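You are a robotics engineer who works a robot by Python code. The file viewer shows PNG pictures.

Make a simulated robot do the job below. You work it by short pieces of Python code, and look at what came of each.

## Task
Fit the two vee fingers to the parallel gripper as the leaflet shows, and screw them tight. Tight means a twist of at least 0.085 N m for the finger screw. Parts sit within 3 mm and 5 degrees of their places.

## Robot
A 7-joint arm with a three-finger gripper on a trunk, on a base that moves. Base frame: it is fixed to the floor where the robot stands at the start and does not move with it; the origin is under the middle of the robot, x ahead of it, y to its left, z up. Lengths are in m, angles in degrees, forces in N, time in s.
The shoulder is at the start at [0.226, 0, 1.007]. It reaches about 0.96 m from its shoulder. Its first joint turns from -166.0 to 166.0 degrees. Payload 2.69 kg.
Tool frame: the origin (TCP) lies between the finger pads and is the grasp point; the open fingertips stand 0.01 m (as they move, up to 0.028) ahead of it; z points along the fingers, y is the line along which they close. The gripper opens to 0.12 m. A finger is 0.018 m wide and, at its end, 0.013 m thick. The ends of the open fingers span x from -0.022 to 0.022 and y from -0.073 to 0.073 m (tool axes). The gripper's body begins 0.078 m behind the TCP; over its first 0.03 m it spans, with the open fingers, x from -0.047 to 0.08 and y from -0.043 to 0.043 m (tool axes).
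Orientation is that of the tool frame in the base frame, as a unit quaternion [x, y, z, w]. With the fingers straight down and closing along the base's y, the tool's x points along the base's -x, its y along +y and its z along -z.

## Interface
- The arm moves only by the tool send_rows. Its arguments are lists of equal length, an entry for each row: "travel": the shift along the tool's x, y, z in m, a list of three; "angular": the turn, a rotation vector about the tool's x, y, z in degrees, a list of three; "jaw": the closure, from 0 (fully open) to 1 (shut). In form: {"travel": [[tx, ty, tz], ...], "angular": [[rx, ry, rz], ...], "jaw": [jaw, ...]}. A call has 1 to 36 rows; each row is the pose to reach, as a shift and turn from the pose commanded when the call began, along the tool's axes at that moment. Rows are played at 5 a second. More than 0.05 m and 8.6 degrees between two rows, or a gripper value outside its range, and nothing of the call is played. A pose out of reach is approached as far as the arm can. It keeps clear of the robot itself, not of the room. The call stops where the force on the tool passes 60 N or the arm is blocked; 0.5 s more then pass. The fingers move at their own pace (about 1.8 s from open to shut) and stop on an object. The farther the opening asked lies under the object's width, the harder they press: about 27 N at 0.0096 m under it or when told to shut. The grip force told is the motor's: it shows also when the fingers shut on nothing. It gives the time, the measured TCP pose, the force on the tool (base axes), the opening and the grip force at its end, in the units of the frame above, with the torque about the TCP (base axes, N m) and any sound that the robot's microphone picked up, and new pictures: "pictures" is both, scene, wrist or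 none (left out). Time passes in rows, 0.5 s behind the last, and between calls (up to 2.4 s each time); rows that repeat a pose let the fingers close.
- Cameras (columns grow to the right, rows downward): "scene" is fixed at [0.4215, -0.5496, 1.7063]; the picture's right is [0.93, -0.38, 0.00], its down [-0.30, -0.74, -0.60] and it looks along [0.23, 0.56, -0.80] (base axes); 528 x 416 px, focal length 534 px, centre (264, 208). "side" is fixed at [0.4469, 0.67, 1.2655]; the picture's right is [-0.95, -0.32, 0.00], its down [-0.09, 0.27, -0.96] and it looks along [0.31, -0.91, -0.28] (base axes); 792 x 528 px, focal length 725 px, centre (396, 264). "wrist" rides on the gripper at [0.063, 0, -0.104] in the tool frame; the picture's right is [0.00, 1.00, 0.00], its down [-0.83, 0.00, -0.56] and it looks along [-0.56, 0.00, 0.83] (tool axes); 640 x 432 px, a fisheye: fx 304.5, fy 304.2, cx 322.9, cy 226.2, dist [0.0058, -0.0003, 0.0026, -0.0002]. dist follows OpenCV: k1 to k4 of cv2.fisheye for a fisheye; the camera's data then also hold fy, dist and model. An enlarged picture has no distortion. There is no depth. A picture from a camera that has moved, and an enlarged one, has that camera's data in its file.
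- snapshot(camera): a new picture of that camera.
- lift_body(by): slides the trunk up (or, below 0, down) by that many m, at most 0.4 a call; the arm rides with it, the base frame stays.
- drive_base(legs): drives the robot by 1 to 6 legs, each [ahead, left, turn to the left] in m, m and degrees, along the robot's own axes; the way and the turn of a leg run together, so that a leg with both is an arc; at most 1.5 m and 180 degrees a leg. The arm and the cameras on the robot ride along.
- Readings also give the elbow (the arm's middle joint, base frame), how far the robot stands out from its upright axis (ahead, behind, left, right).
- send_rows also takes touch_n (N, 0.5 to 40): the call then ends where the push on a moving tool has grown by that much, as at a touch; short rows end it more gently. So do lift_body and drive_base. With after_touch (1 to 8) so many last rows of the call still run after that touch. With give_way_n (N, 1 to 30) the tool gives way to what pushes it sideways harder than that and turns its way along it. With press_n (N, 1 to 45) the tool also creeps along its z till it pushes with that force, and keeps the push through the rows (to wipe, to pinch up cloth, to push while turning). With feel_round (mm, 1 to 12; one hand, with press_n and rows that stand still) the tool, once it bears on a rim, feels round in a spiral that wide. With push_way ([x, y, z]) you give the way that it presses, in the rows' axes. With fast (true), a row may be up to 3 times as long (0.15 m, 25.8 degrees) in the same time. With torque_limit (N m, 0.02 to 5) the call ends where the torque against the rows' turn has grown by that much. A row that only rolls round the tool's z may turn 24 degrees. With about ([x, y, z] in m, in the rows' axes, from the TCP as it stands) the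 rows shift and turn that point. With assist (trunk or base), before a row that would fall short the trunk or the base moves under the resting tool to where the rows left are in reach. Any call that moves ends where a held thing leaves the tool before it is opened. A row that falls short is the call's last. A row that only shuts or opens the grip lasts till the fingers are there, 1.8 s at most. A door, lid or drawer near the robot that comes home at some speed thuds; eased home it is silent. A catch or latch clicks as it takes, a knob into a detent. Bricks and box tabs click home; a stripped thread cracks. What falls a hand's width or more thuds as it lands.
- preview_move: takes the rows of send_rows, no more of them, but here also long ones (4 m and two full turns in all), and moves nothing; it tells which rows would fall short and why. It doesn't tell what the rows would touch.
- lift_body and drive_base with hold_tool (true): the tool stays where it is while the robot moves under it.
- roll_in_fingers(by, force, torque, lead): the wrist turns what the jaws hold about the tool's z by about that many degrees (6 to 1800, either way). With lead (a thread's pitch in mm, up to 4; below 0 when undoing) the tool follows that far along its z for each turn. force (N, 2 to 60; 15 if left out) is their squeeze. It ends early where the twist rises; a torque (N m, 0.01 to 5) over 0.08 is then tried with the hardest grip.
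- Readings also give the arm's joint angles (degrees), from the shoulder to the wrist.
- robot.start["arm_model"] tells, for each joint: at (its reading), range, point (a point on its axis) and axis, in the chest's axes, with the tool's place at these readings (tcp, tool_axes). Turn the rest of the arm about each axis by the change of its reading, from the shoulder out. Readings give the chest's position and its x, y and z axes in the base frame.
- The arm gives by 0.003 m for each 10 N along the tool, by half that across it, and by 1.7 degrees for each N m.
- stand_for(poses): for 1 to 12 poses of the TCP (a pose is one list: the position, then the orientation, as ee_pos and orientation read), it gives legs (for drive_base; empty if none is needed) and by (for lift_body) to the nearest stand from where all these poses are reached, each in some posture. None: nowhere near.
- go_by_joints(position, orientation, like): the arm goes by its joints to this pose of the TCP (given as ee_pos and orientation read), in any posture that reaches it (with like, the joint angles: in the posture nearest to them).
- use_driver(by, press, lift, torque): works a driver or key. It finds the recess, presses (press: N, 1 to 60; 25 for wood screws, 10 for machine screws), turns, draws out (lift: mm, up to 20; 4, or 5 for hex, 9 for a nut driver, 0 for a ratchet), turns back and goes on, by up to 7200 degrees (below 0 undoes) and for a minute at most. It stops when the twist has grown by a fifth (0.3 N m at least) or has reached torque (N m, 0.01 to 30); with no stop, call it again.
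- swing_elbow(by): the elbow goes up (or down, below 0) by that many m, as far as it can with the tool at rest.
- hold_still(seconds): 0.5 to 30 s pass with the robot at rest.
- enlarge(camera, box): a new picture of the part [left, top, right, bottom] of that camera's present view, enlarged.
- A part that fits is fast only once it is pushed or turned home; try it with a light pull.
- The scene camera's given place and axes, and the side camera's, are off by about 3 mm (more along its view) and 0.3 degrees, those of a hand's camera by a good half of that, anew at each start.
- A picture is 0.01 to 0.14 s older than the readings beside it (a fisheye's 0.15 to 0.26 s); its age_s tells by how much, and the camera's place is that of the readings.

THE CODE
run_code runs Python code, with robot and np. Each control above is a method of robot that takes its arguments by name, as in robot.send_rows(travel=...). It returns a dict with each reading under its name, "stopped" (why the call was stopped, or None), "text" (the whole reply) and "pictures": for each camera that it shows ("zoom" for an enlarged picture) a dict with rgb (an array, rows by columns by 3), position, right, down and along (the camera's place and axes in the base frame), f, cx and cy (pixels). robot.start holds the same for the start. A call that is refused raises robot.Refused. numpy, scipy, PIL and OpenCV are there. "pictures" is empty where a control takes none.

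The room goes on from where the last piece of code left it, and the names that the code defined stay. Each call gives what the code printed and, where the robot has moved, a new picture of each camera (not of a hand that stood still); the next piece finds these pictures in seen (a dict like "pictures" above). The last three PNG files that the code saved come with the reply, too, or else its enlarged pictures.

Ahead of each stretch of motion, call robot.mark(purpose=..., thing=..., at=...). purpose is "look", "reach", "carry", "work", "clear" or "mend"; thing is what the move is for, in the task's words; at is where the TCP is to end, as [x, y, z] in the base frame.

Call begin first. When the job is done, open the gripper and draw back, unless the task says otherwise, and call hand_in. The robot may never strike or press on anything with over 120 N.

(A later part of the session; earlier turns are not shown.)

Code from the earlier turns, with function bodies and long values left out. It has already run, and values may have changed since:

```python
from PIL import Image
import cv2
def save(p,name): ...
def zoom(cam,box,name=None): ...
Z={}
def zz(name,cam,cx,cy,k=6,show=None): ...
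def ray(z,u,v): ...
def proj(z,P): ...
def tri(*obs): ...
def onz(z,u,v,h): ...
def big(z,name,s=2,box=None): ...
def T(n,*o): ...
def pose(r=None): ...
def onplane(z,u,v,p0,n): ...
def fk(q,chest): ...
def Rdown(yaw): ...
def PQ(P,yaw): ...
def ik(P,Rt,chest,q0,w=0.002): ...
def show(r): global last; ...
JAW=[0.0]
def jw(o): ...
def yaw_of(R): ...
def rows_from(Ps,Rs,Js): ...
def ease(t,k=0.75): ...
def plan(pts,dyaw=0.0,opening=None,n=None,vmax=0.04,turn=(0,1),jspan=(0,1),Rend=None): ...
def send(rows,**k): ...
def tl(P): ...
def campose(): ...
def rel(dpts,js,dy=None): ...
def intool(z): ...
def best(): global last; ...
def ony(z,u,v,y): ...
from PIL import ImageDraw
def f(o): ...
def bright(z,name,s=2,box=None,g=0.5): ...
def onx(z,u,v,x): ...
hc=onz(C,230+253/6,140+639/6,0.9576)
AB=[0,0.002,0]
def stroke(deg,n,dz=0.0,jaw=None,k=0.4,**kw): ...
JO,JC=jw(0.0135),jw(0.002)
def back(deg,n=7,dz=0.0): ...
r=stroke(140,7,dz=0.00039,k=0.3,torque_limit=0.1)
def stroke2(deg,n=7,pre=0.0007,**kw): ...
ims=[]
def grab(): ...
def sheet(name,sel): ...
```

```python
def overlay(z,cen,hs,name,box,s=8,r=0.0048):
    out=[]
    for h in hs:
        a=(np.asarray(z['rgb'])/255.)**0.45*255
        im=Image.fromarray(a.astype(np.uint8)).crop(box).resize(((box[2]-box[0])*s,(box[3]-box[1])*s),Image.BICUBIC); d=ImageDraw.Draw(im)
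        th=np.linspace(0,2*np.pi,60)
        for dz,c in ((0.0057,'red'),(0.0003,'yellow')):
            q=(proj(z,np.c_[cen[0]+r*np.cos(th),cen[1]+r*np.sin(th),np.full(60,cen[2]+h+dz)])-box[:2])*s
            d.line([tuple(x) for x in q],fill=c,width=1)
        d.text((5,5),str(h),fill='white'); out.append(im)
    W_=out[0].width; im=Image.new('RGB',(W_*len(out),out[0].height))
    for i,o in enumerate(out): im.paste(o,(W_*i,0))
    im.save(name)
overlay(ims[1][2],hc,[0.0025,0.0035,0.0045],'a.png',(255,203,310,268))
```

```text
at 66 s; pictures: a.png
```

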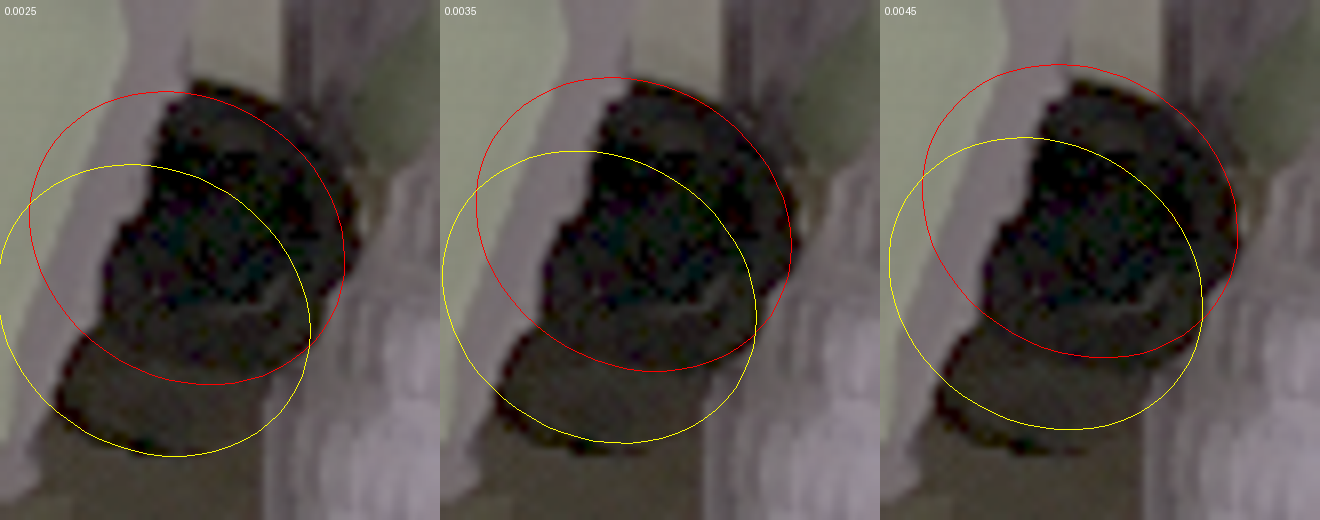

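```python
AB=[0,0.0021,0]
for i in range(6):
    r=stroke2(140,pre=0.0,torque_limit=0.1)
    if r['stopped']: break
    back(140)
grab(); sheet('b.png',ims[-2:])
overlay(ims[-1][2],hc,[0.0,0.0007,0.0014],'a.png',(255,203,310,268))
```

```text
stopped: None | t 68.1 p [ 0.723  -0.3215  0.9893] yaw,tilt [96.97  0.31 -0.18] F [-1.1, -0.3, -0.2] M [-0.03, 0.0, -0.01] open 0.0051 grip 25.7 q [-35.6, 106.1, 65.2, 115.3, 63.9, 104.1, -3.6]
 stopped: None | t 71.1 p [ 0.7225 -0.3207  0.9898] yaw,tilt [-122.51   -0.21   -0.15] F [2.9, -1.4, 0.2] M [-0.03, -0.04, 0.01] open 0.0075 grip 26.9 q [-40.1, 115.5, 69.8, 116.2, 58.4, 95.0, -139.6]
 stopped: None | t 73.1 p [ 0.7249 -0.3213  0.9896] yaw,tilt [96.73  0.4  -0.1 ] F [-3.3, -0.7, 0.6] M [-0.06, 0.02, 0.04] open 0.0052 grip 25.9 q [-36.1, 107.0, 65.9, 115.4, 63.3, 103.1, -2.9]
 stopped: None | t 76.0 p [ 0.7216 -0.3199  0.9893] yaw,tilt [-122.87   -0.06   -0.36] F [0.9, -0.8, 0.7] M [-0.09, 0.04, 0.0] open 0.0058 grip 26.2 q [-39.1, 112.9, 68.5, 116.3, 59.9, 97.2, -140.7]
 stopped: None | t 77.8 p [ 0.7249 -0.3213  0.9893] yaw,tilt [96.97  0.31 -0.18] F [-4.2, 0.1, -0.3] M [0.0, 0.08, 0.03] open 0.0052 grip 25.8 q [-35.9, 106.6, 65.7, 115.4, 63.5, 103.4, -3.2]
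 stopped: None | t 80.8 p [ 0.7221 -0.321   0.9883] yaw,tilt [-122.77   -0.05   -0.1 ] F [0.2, -1.9, -0.8] M [-0.01, -0.04, 0.02] open 0.0064 grip 26.1 q [-39.0, 112.8, 68.5, 116.3, 60.0, 97.4, -140.9]
 stopped: None | t 82.7 p [ 0.7254 -0.3213  0.9888] yaw,tilt [96.81  0.24 -0.1 ] F [-3.5, 1.3, 0.7] M [-0.04, 0.05, 0.05] open 0.0056 grip 26.3 q [-35.8, 105.9, 65.7, 115.8, 64.2, 103.6, -3.4]
 stopped: None | t 85.6 p [ 0.7219 -0.3206  0.9886] yaw,tilt [-122.77   -0.11   -0.2 ] F [-0.9, 0.0, -0.3] M [-0.03, 0.01, -0.04] open 0.0062 grip 26.0 q [-38.6, 112.0, 68.2, 116.3, 60.5, 98.1, -141.2]
 stopped: None | t 87.5 p [ 0.7261 -0.3212  0.9877] yaw,tilt [96.97  0.24 -0.1 ] F [-1.9, 0.1, -1.2] M [-0.02, 0.09, -0.05] open 0.0054 grip 25.9 q [-36.4, 107.5, 66.1, 115.6, 63.1, 102.4, -2.9]
 stopped: None | t 90.4 p [ 0.7212 -0.3208  0.9885] yaw,tilt [-123.03    0.1    -0.05] F [0.6, -1.0, -0.3] M [-0.05, -0.02, 0.0] open 0.006 grip 26.0 q [-39.2, 113.5, 69.2, 116.3, 59.5, 96.7, -140.3]
 stopped: None | t 92.2 p [ 0.7256 -0.3216  0.9872] yaw,tilt [96.97  0.56 -0.12] F [-3.3, -0.1, 0.3] M [-0.06, 0.1, -0.01] open 0.0051 grip 26.1 q [-35.6, 106.1, 65.5, 115.3, 63.8, 104.0, -3.6]
 stopped: None | t 95.2 p [ 0.7214 -0.3203  0.9873] yaw,tilt [-122.93   -0.16   -0.3 ] F [-0.1, -2.6, 0.9] M [-0.05, 0.0, 0.0] open 0.0065 grip 25.8 q [-39.8, 114.5, 69.6, 116.5, 59.1, 95.5, -139.7]
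at 95 s; pictures: scene, wrist, side, b.png, a.png
```

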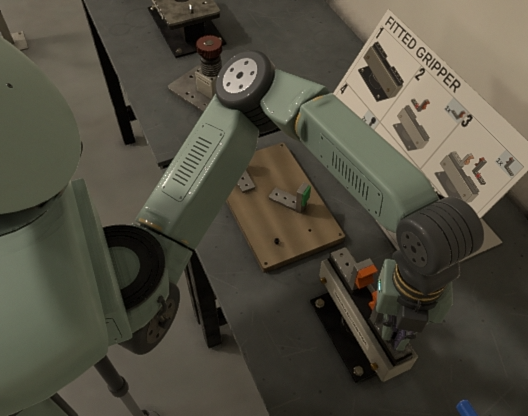

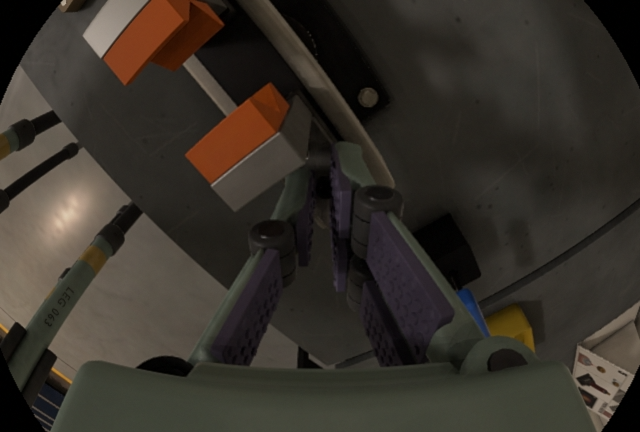

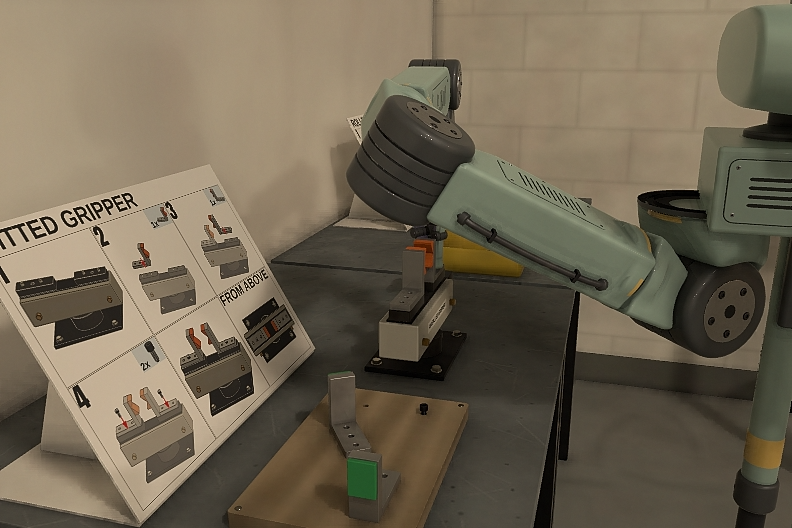

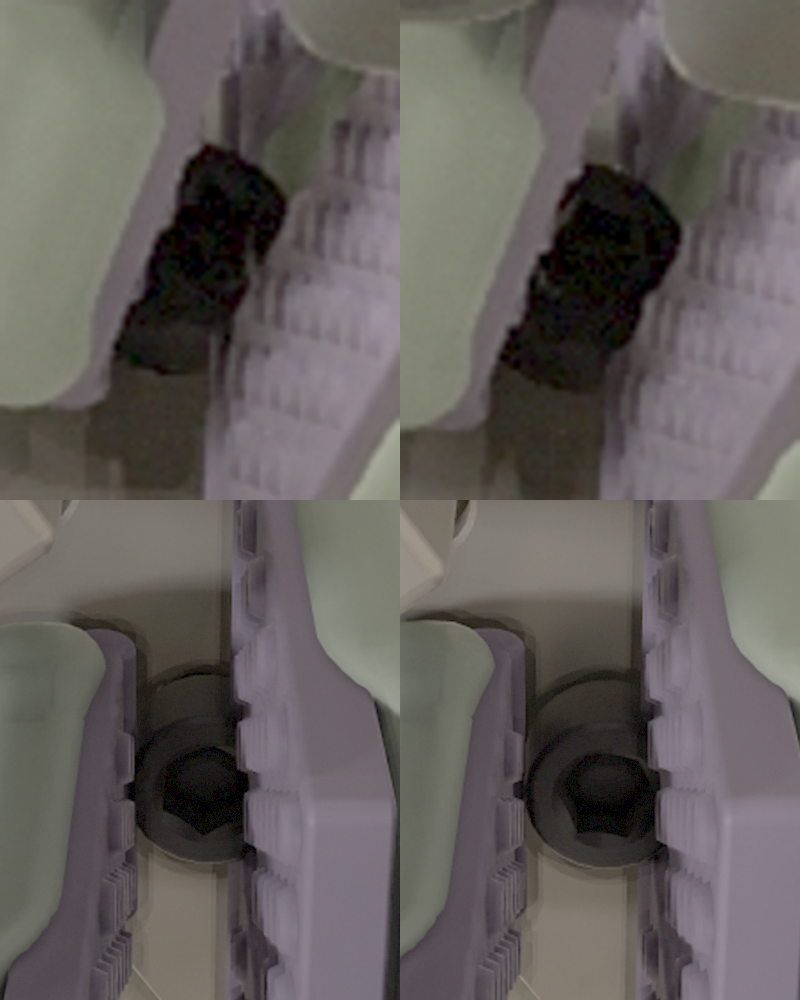

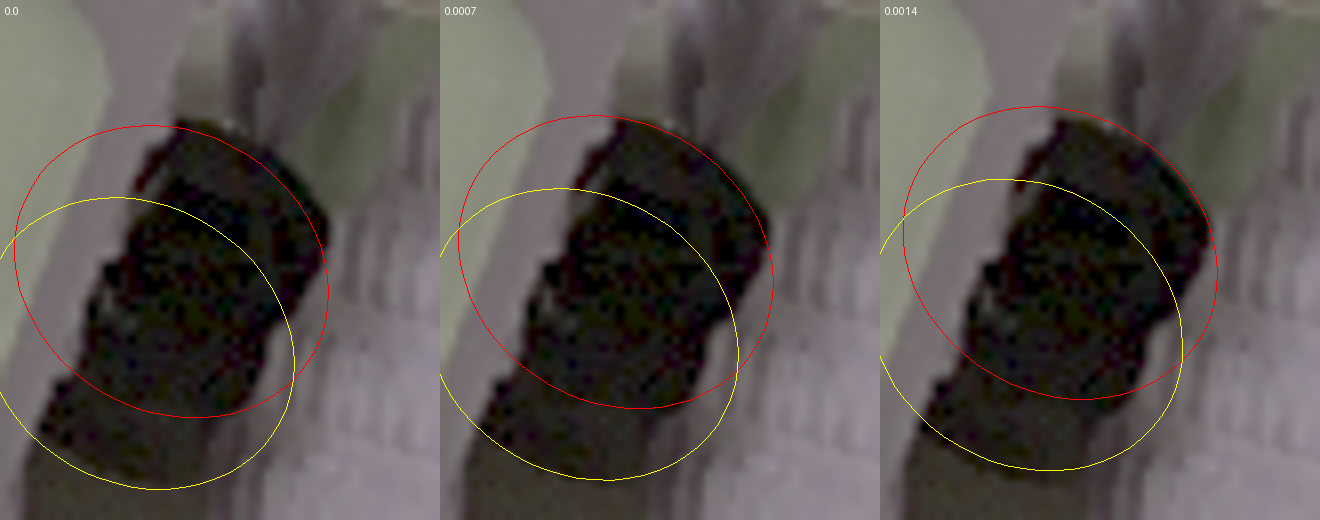

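```python
def slow(deg,n,lim):
    t=np.arange(1,n+1)/n
    rows=dict(travel=[[0,0,float(0.001*deg/360*a)] for a in t],angular=[[0,0,float(deg*a)] for a in t],jaw=[JC]*n)
    return send(rows,about=AB,torque_limit=lim)
r=slow(140,11,0.14)
if not r['stopped']:
    back(140); r=slow(140,18,0.14)
print(r['text'])
```

```text
stopped: None | t 97.8 p [ 0.725  -0.322   0.9865] yaw,tilt [96.97  0.32 -0.02] F [-3.9, -0.8, -0.3] M [0.0, 0.07, 0.0] open 0.0052 grip 25.5 q [-35.9, 106.7, 65.8, 115.5, 63.6, 103.3, -3.3]
 stopped: None | t 101.0 p [ 0.7226 -0.3211  0.9876] yaw,tilt [-122.87   -0.16   -0.3 ] F [1.3, -1.7, -0.2] M [-0.09, 0.0, 0.03] open 0.0063 grip 26.7 q [-39.1, 112.7, 68.6, 116.5, 60.2, 97.2, -140.9]
 stopped: None | t 105.0 p [ 0.7257 -0.3217  0.9868] yaw,tilt [96.81  0.25  0.07] F [-1.7, -0.6, 0.5] M [-0.02, 0.05, 0.01] open 0.0052 grip 25.8 q [-35.9, 106.3, 66.0, 115.7, 63.9, 103.2, -3.4]
time_s: 105.0
ee_pos: [0.7257, -0.3217, 0.9868]
orientation: [0.748, -0.664, -0.002, 0.001]
ft_force: [-1.7, -0.6, 0.5]
moment: [-0.02, 0.05, 0.01]
opening: 0.0052
grip_force: 25.8
joint angles: [-35.9, 106.3, 66.0, 115.7, 63.9, 103.2, -3.4]
elbow: [0.6735, 0.0209, 1.1251]
joints allow a turn about the tool's z of: [180.0, -170.0]
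trunk travel left (down, up): [-0.585, 0.028]
robot x, y, heading: [0.1518, -0.1513, 0.2]
stands out: [0.623, 0.306, 0.306, 0.306]
chest position: [0.2788, -0.151, 1.009]
chest axes: [[1.0, 0.0, 0.0003], [0.0, 1.0, 0.0001], [-0.0003, -0.0001, 1.0]]
at 105 s; pictures: scene, wrist, side
```

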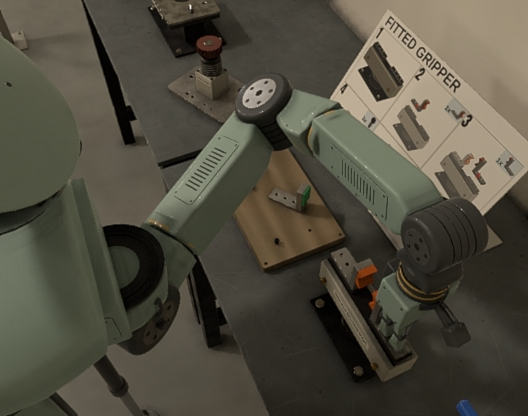

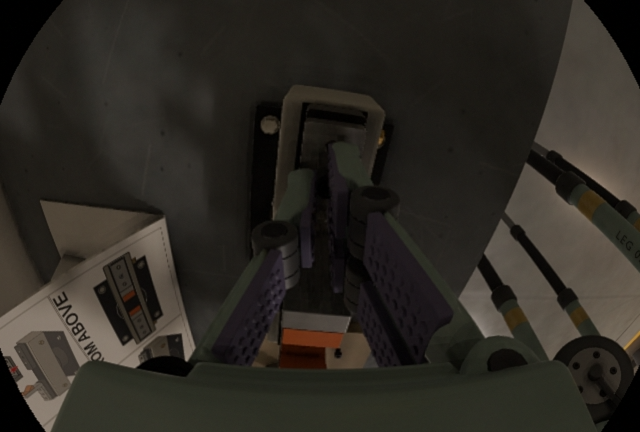

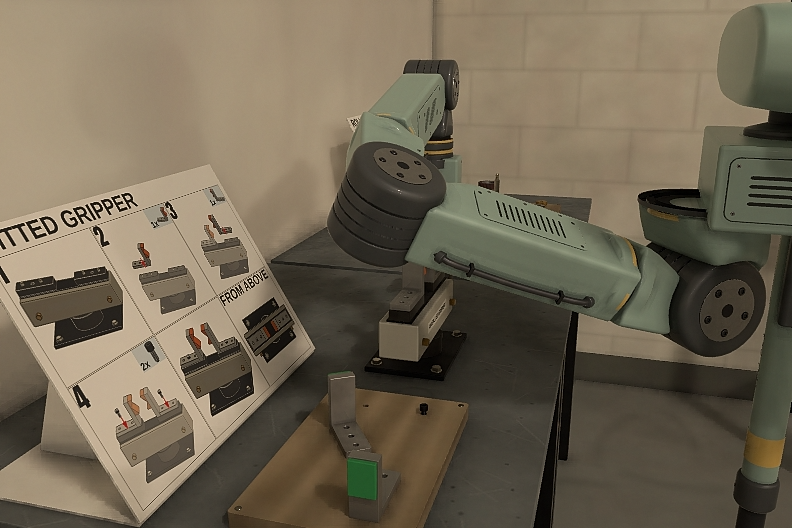

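```python
back(140,dz=-0.0005); grab()
r=slow(140,18,0.14); grab(); sheet('b.png',ims[-3:])
overlay(ims[-2][2],hc,[-0.0007,0.0,0.0007],'a.png',(255,203,310,268))
```

```text
stopped: None | t 107.9 p [ 0.7233 -0.3204  0.9868] yaw,tilt [-122.77    0.2    -0.11] F [0.0, -0.7, -0.8] M [0.0, 0.0, -0.04] open 0.0056 grip 26.5 q [-38.7, 112.0, 68.5, 116.3, 60.4, 97.9, -141.2]
 stopped: None | t 113.0 p [ 0.7262 -0.3222  0.987 ] yaw,tilt [97.22  0.24 -0.1 ] F [-3.6, 1.0, 0.4] M [0.01, 0.08, 0.11] open 0.0054 grip 25.9 q [-36.5, 107.6, 66.5, 115.7, 63.2, 102.1, -3.1]
at 113 s; pictures: scene, wrist, side, b.png, a.png
```

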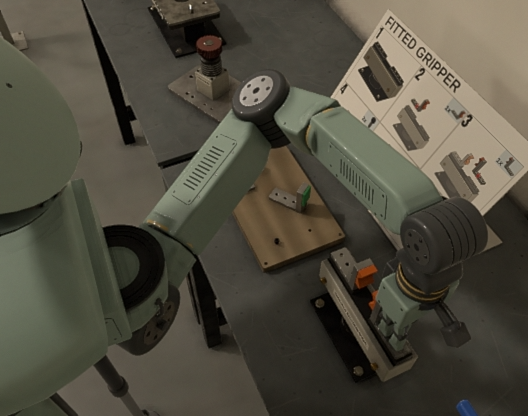

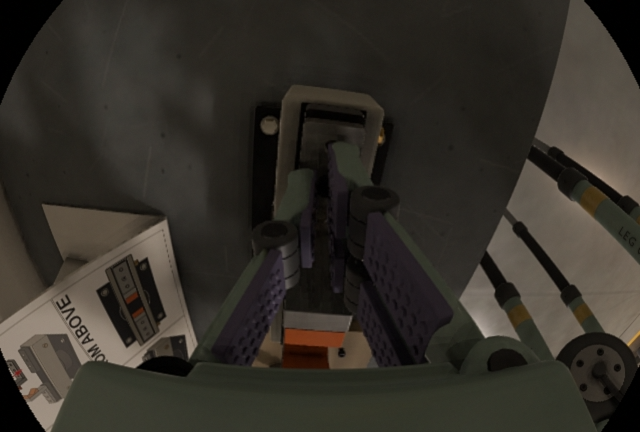

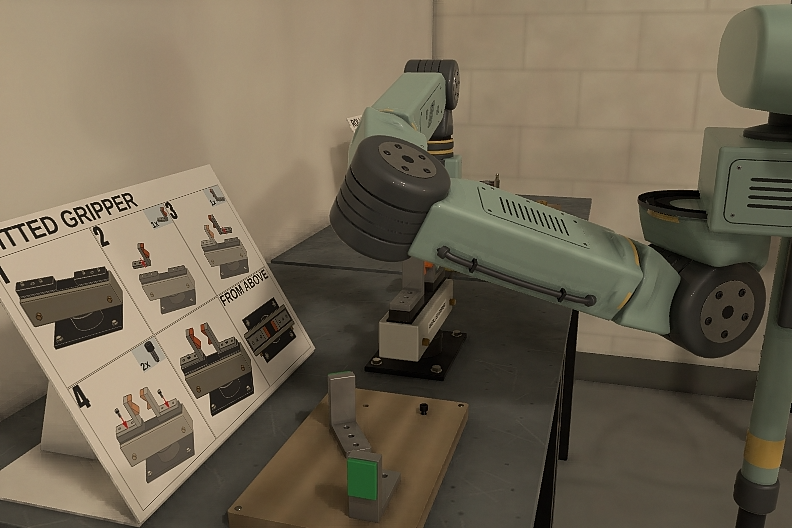

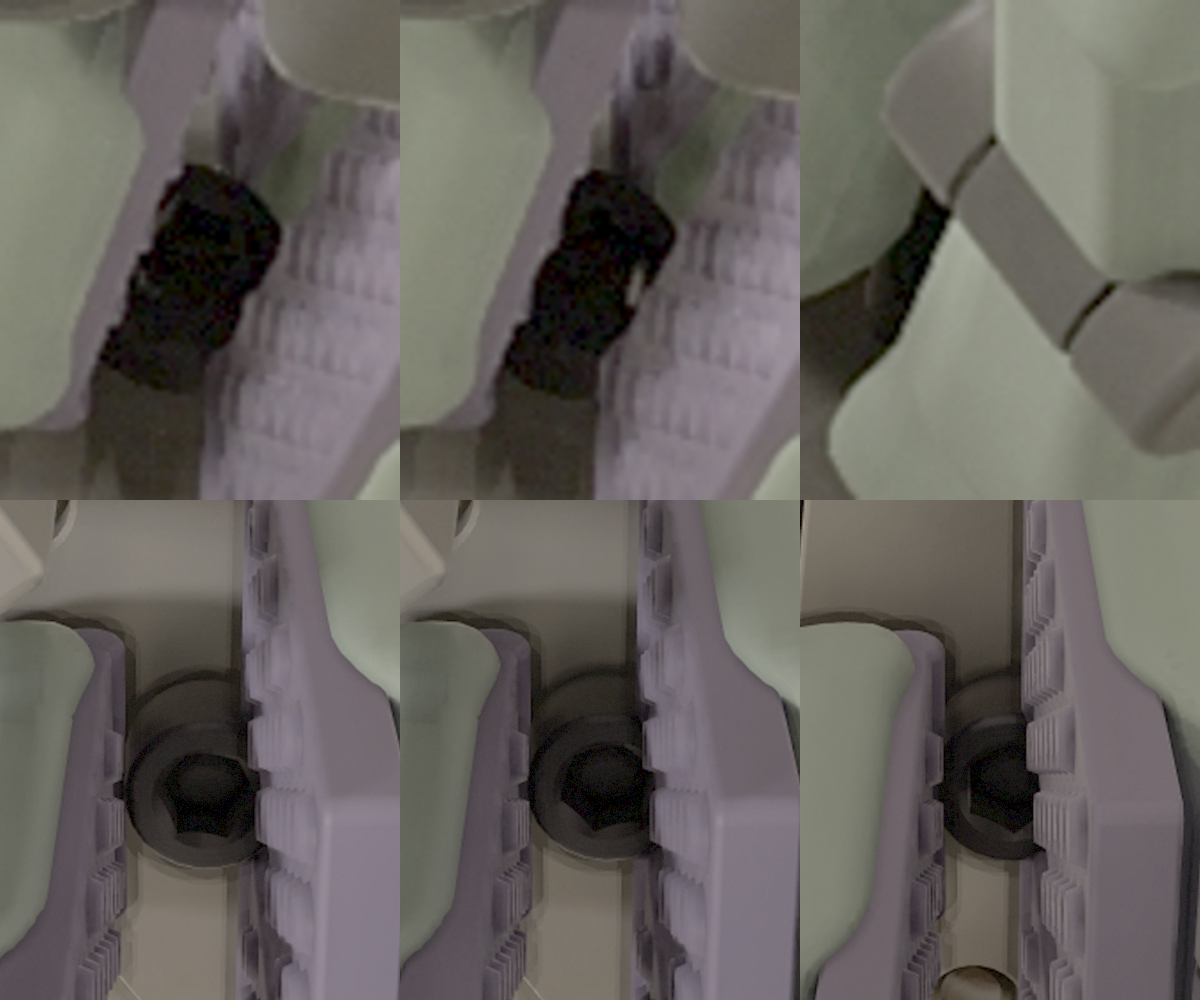

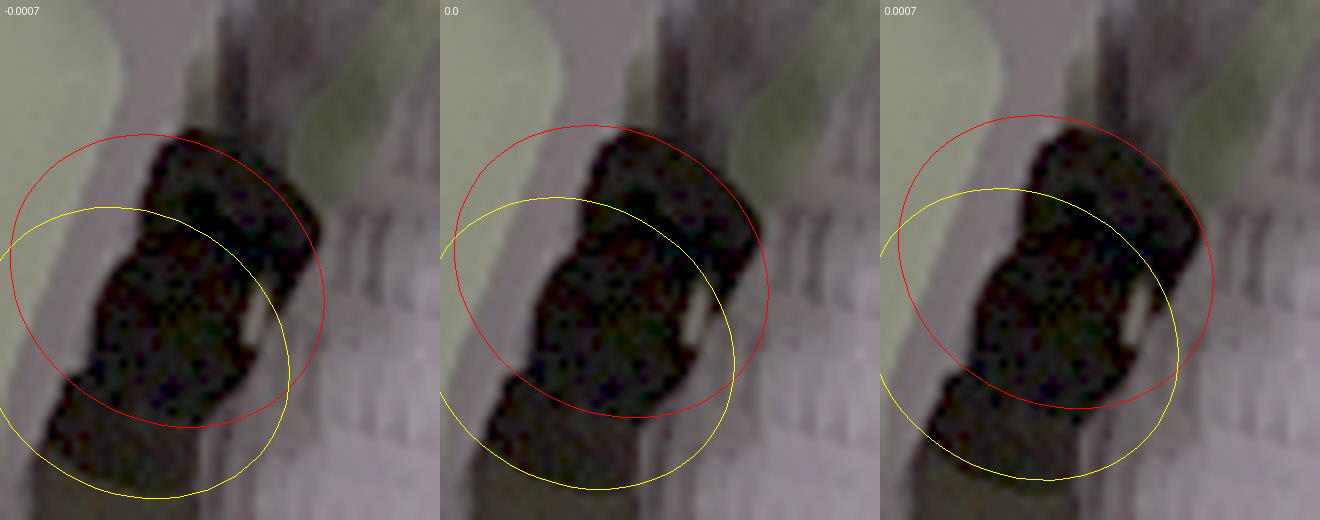

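```python
r=show(robot.hold_still(seconds=1.0)); print(r['text'])
```

```text
stopped: None | t 114.0 p [ 0.7262 -0.3222  0.987 ] yaw,tilt [96.97  0.15 -0.17] F [-3.3, 0.3, 0.3] M [0.06, 0.04, 0.0] open 0.0054 grip 26.1 q [-36.5, 107.6, 66.5, 115.7, 63.2, 102.1, -2.9]
time_s: 114.0
ee_pos: [0.7262, -0.3222, 0.987]
orientation: [0.749, -0.663, 0.0, 0.002]
ft_force: [-3.3, 0.3, 0.3]
mean force: [-3.47, 0.43, -0.09]
moment: [0.06, 0.04, 0.0]
opening: 0.0054
grip_force: 26.1
joint angles: [-36.5, 107.6, 66.5, 115.7, 63.2, 102.1, -2.9]
elbow: [0.6692, 0.0237, 1.1316]
trunk travel left (down, up): [-0.585, 0.028]
robot x, y, heading: [0.1517, -0.1513, 0.2]
stands out: [0.62, 0.306, 0.306, 0.306]
chest position: [0.2778, -0.1516, 1.0087]
chest axes: [[1.0, 0.0, 0.0002], [0.0, 1.0, 0.0], [-0.0002, 0.0, 1.0]]
at 114 s; pictures: scene, wrist, side
```

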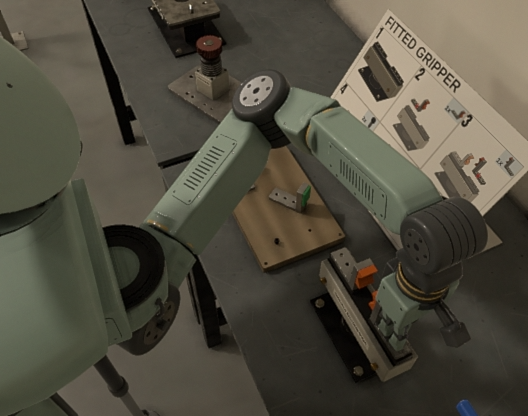

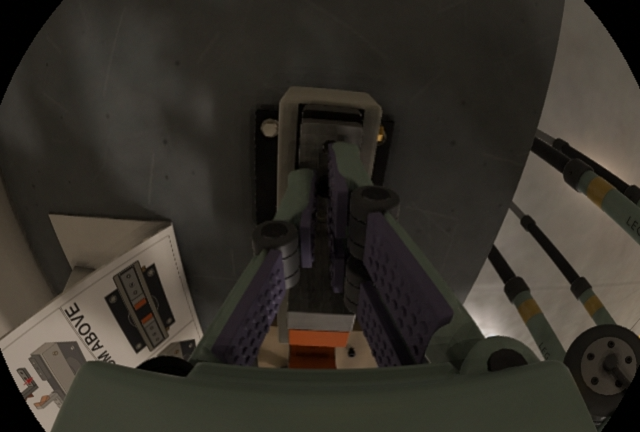

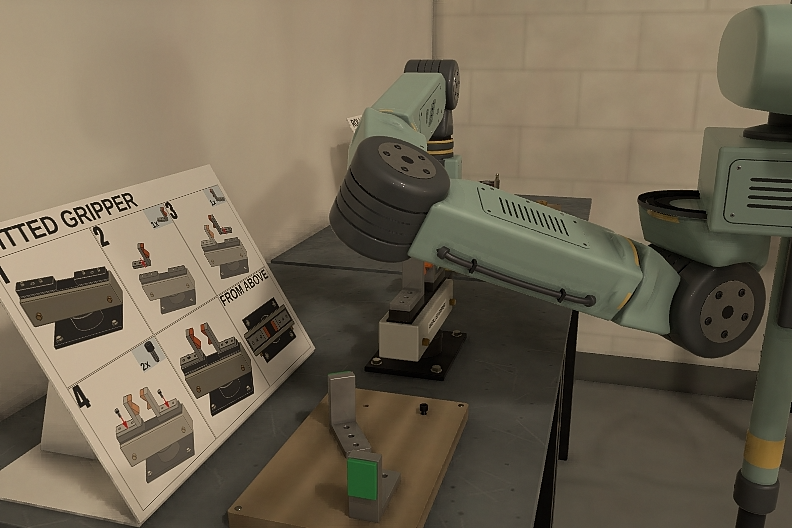

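```python
JC=1.0
back(70,n=4); grab()
t=np.arange(1,15)/14
r=send(dict(travel=[[0,0,0]]*14,angular=[[0,0,float(70*a)] for a in t],jaw=[JC]*14),about=AB,torque_limit=0.14); print(r['text'])
grab(); sheet('b.png',ims[-3:])
```

```text
stopped: None | t 116.3 p [ 0.7246 -0.3192  0.986 ] yaw,tilt [167.37   0.03  -0.23] F [0.0, -3.0, 0.2] M [-0.04, 0.03, -0.06] open 0.006 grip 26.1 q [-39.7, 114.2, 69.7, 116.2, 59.2, 95.7, -69.8]
time_s: 118.8 stopped: stopped in row 6: the torque grew by the amount asked; the commanded pose is now the measured one | t 118.8 p [ 0.7236 -0.3202  0.9872] yaw,tilt [142.66   0.    -0.  ] F [-0.8, -0.1, -1.8] M [0.01, 0.05, -0.04] open 0.0051 grip 25.7 q [-37.8, 110.1, 67.7, 116.0, 61.8, 99.7, -47.3]
time_s: 118.8
ee_pos: [0.7236, -0.3202, 0.9872]
orientation: [0.947, -0.32, 0.0, 0.0]
ft_force: [-0.8, -0.1, -1.8]
moment: [0.01, 0.05, -0.04]
opening: 0.0051
grip_force: 25.7
joint angles: [-37.8, 110.1, 67.7, 116.0, 61.8, 99.7, -47.3]
elbow: [0.6614, 0.0302, 1.1465]
joints allow a turn about the tool's z of: [220.0, -130.0]
trunk travel left (down, up): [-0.585, 0.028]
robot x, y, heading: [0.1518, -0.1513, 0.2]
stands out: [0.65, 0.306, 0.306, 0.306]
chest position: [0.2779, -0.1516, 1.0087]
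chest axes: [[1.0, 0.0001, 0.0], [-0.0001, 1.0, 0.0], [0.0, 0.0, 1.0]]
stopped in row 6: the torque grew by the amount asked; the commanded pose is now the measured one
at 119 s; pictures: scene, wrist, side, b.png
```

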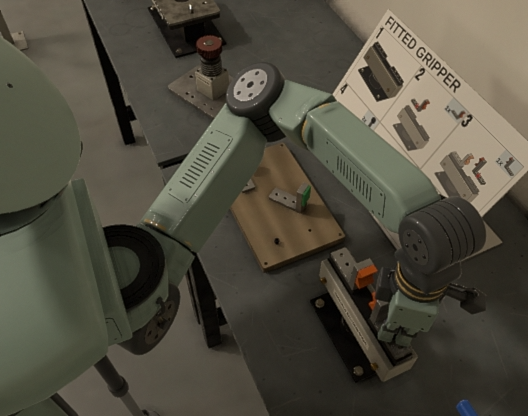

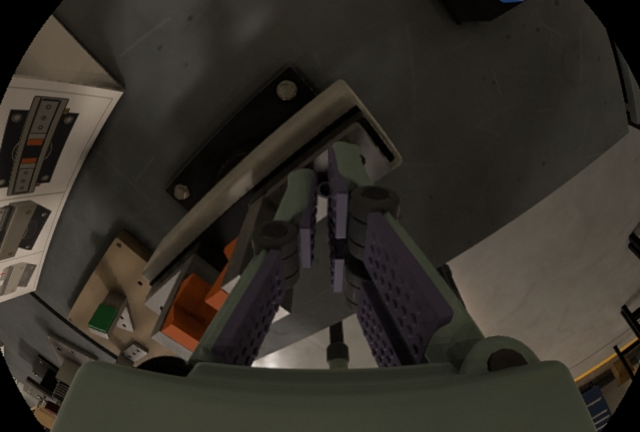

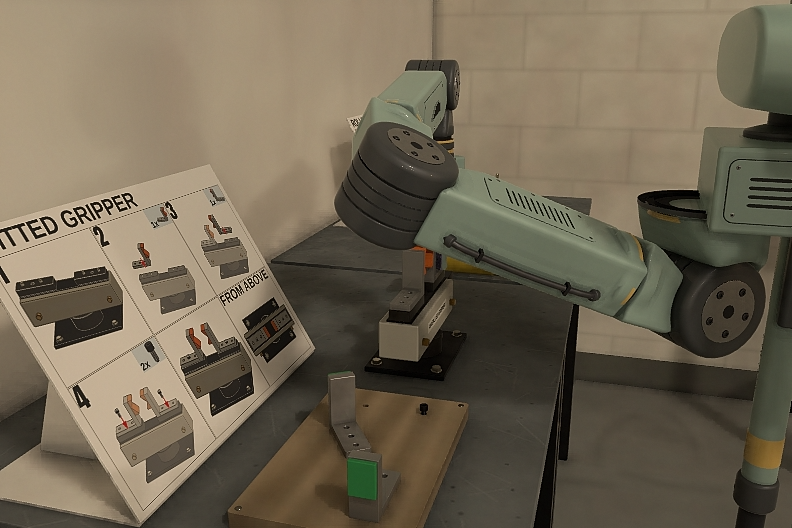

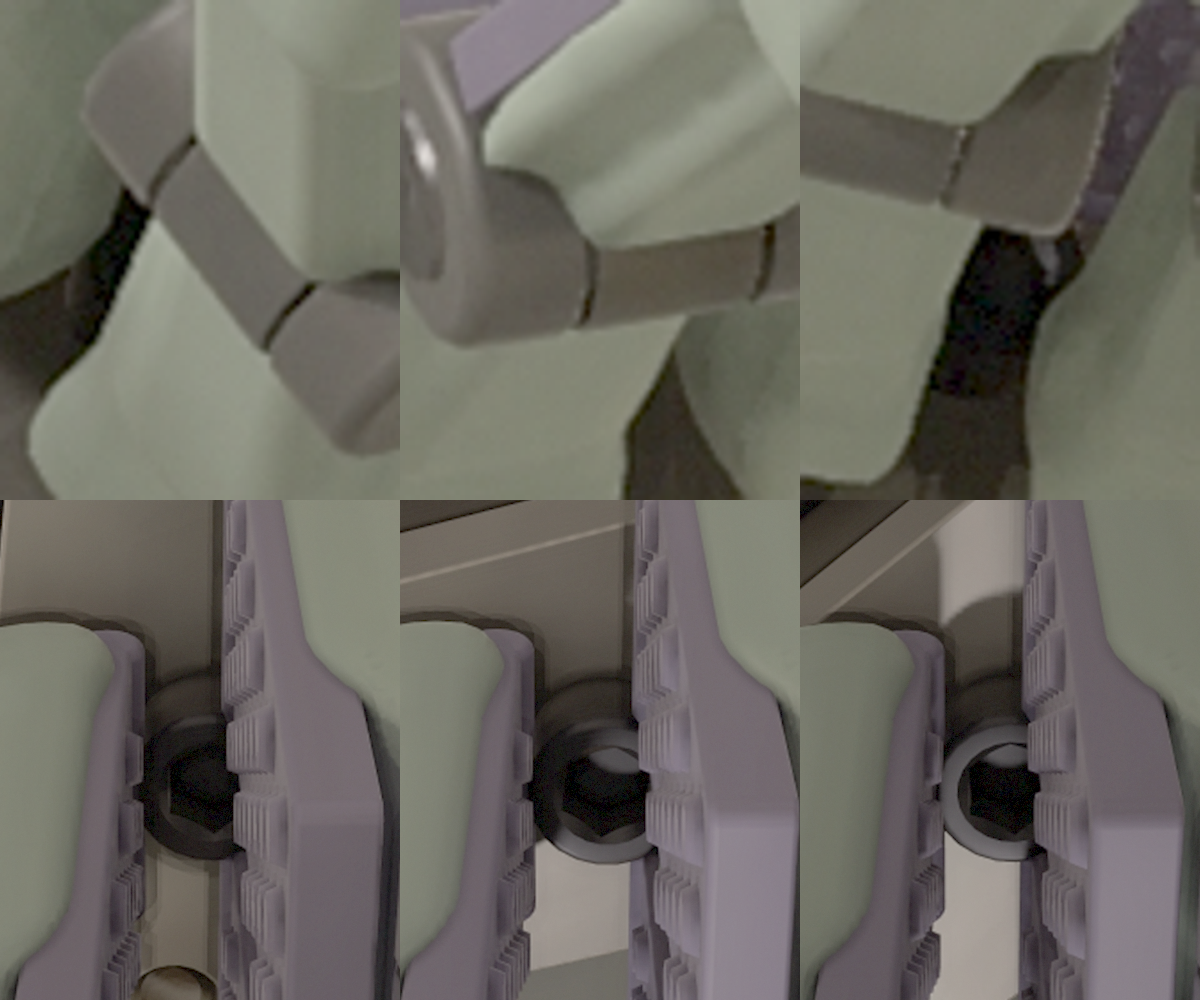

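```python
def rect(w,cen=(-0.0014,0.002),h=0.0235,s=60,R_=6):
    wt=intool(w); g=(np.arange(2*R_*s)/s-R_)/1000
    X,Y=np.meshgrid(-g,g,indexing='ij')
    q=proj(wt,np.stack([X+cen[0],Y+cen[1],np.full_like(X,h)],-1)).astype(np.float32)
    a=cv2.remap(np.asarray(w['rgb']).astype(np.uint8),q[...,0]-.5,q[...,1]-.5,cv2.INTER_CUBIC)
    a=cv2.GaussianBlur(a,(0,0),2.5).astype(float)
    return np.clip((a/np.percentile(a[200:520,150:450],99))**0.55*255,0,255).astype(np.uint8)
Image.fromarray(np.hstack([cv2.resize(rect(s[3]),(480,480)) for s in ims[-4:]])).save('a.png')
```

```text
at 119 s; pictures: a.png
```

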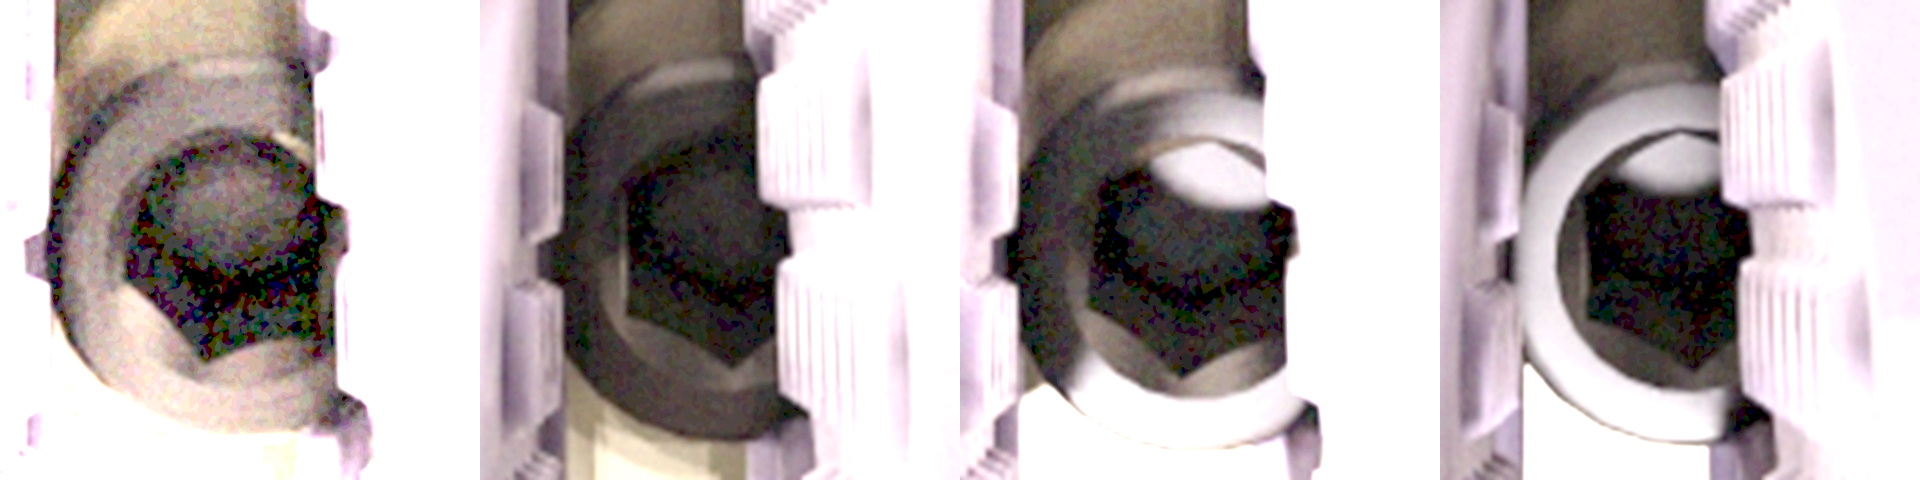

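```python
t=np.arange(1,9)/8
r=send(dict(travel=[[0,0,0]]*8,angular=[[0,0,float(42*a)] for a in t],jaw=[JC]*8),about=AB,torque_limit=0.17); print(r['text'])
grab()
Image.fromarray(np.hstack([cv2.resize(rect(s[3]),(480,480)) for s in ims[-2:]])).save('a.png')
```

```text
time_s: 120.5 stopped: stopped in row 4: the torque grew by the amount asked; the commanded pose is now the measured one | t 120.5 p [ 0.7239 -0.3205  0.9872] yaw,tilt [126.77   0.1    0.05] F [-0.1, 0.3, -1.0] M [0.02, -0.01, 0.01] open 0.0051 grip 26.3 q [-36.6, 107.6, 66.4, 115.9, 63.2, 102.2, -32.7]
time_s: 120.5
ee_pos: [0.7239, -0.3205, 0.9872]
orientation: [0.894, -0.448, -0.001, 0.0]
ft_force: [-0.1, 0.3, -1.0]
moment: [0.02, -0.01, 0.01]
opening: 0.0051
grip_force: 26.3
joint angles: [-36.6, 107.6, 66.4, 115.9, 63.2, 102.2, -32.7]
elbow: [0.6679, 0.0256, 1.1297]
joints allow a turn about the tool's z of: [210.0, -140.0]
trunk travel left (down, up): [-0.585, 0.028]
robot x, y, heading: [0.1518, -0.1513, 0.2]
stands out: [0.635, 0.306, 0.306, 0.306]
chest position: [0.2779, -0.1516, 1.0087]
chest axes: [[1.0, 0.0, 0.0], [0.0, 1.0, 0.0], [0.0, 0.0, 1.0]]
stopped in row 4: the torque grew by the amount asked; the commanded pose is now the measured one
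at 120 s; pictures: scene, wrist, side, a.png
```

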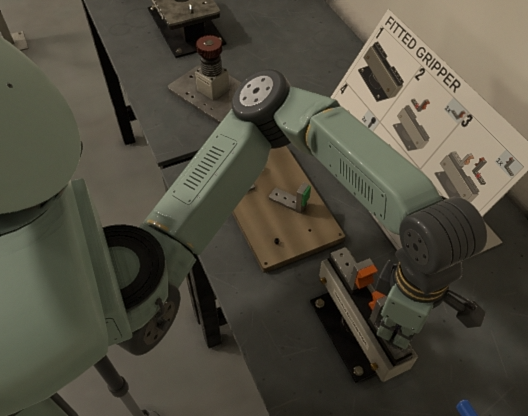

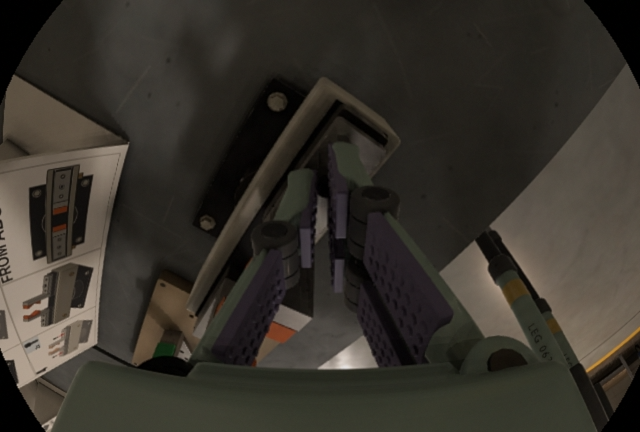

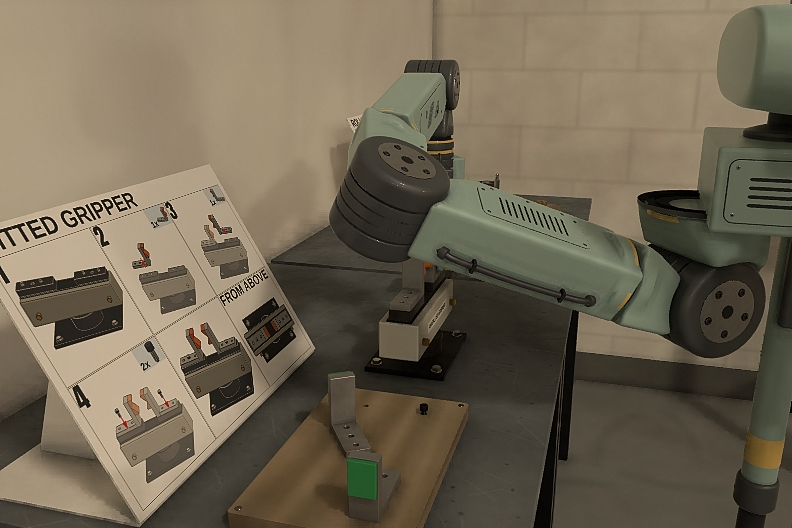

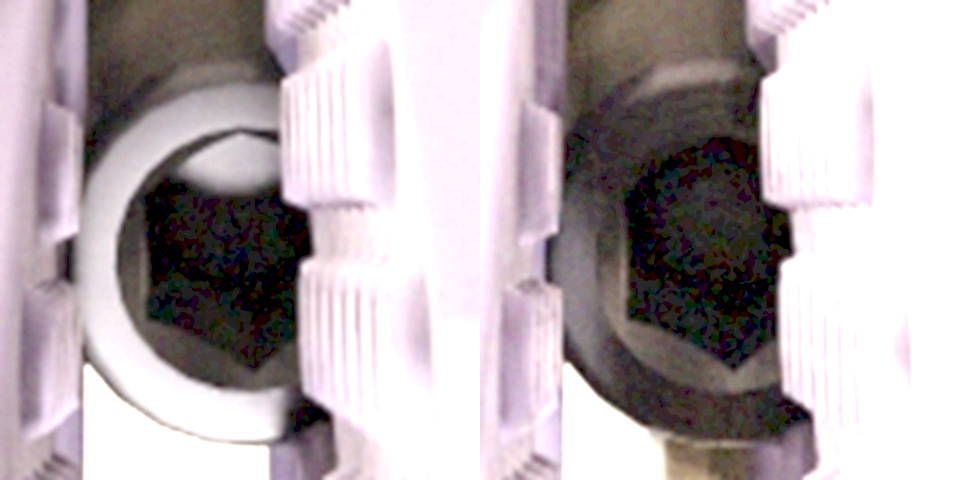

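```python
_show=show
def show(r):
    extra=[l for l in r['text'].split('\n') if any(w in l.lower() for w in ('sound','heard','click','crack','thud'))]
    if extra: print('SOUND',extra)
    return _show(r)
robot.mark(purpose='clear',thing='finger screw',at=[0.7239,-0.3205,1.055])
t=ease(np.arange(1,5)/4,0.4)
send(rel([[0,0,0]]+[[0,0,-0.068*a] for a in t],[JO]*5))
p,R=best()
robot.mark(purpose='reach',thing='second finger screw',at=[0.6557,-0.0507,0.9024])
rows=plan([(0.695,-0.23,1.055),(0.665,-0.11,1.01),(0.656,-0.054,0.96),(0.6557,-0.0507,0.922)],dyaw=90-yaw_of(R),opening=0.020,turn=(0,0.8))
pv=robot.preview_move(**rows)['text']; print(pv,len(rows['jaw']))
if 'every row' in pv:
    send(rows)
    print(best()[0])
    Z['w21']=zoom('wrist',[265,110,385,230]); bright(Z['w21'],'a.png',1.6,g=0.7)
    zz('sd21','side',424,395,k=6,show='b.png')
    zz('sc21','scene',392,330,k=6); bright(Z['sc21'],'c.png',2,g=0.7)
```

```text
stopped: None | t 122.2 p [ 0.7261 -0.3206  1.0555] yaw,tilt [126.77   0.15  -0.05] F [0.4, 0.2, -1.2] M [0.01, 0.02, 0.02] open 0.014 grip 0.0 q [-35.3, 112.8, 61.1, 108.1, 57.6, 107.6, -30.9]
every row is in reach 12
 stopped: None | t 125.3 p [ 0.6539 -0.0489  0.9226] yaw,tilt [90.    0.08  0.08] F [-0.6, 0.1, 0.4] M [0.04, 0.01, 0.02] open 0.0202 grip 0.2 q [-91.9, 102.6, 65.9, 136.8, 63.8, 96.7, 41.0]
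[ 0.6546 -0.0499  0.9223]
at 125 s; pictures: scene, wrist, side, a.png, b.png, c.png
```

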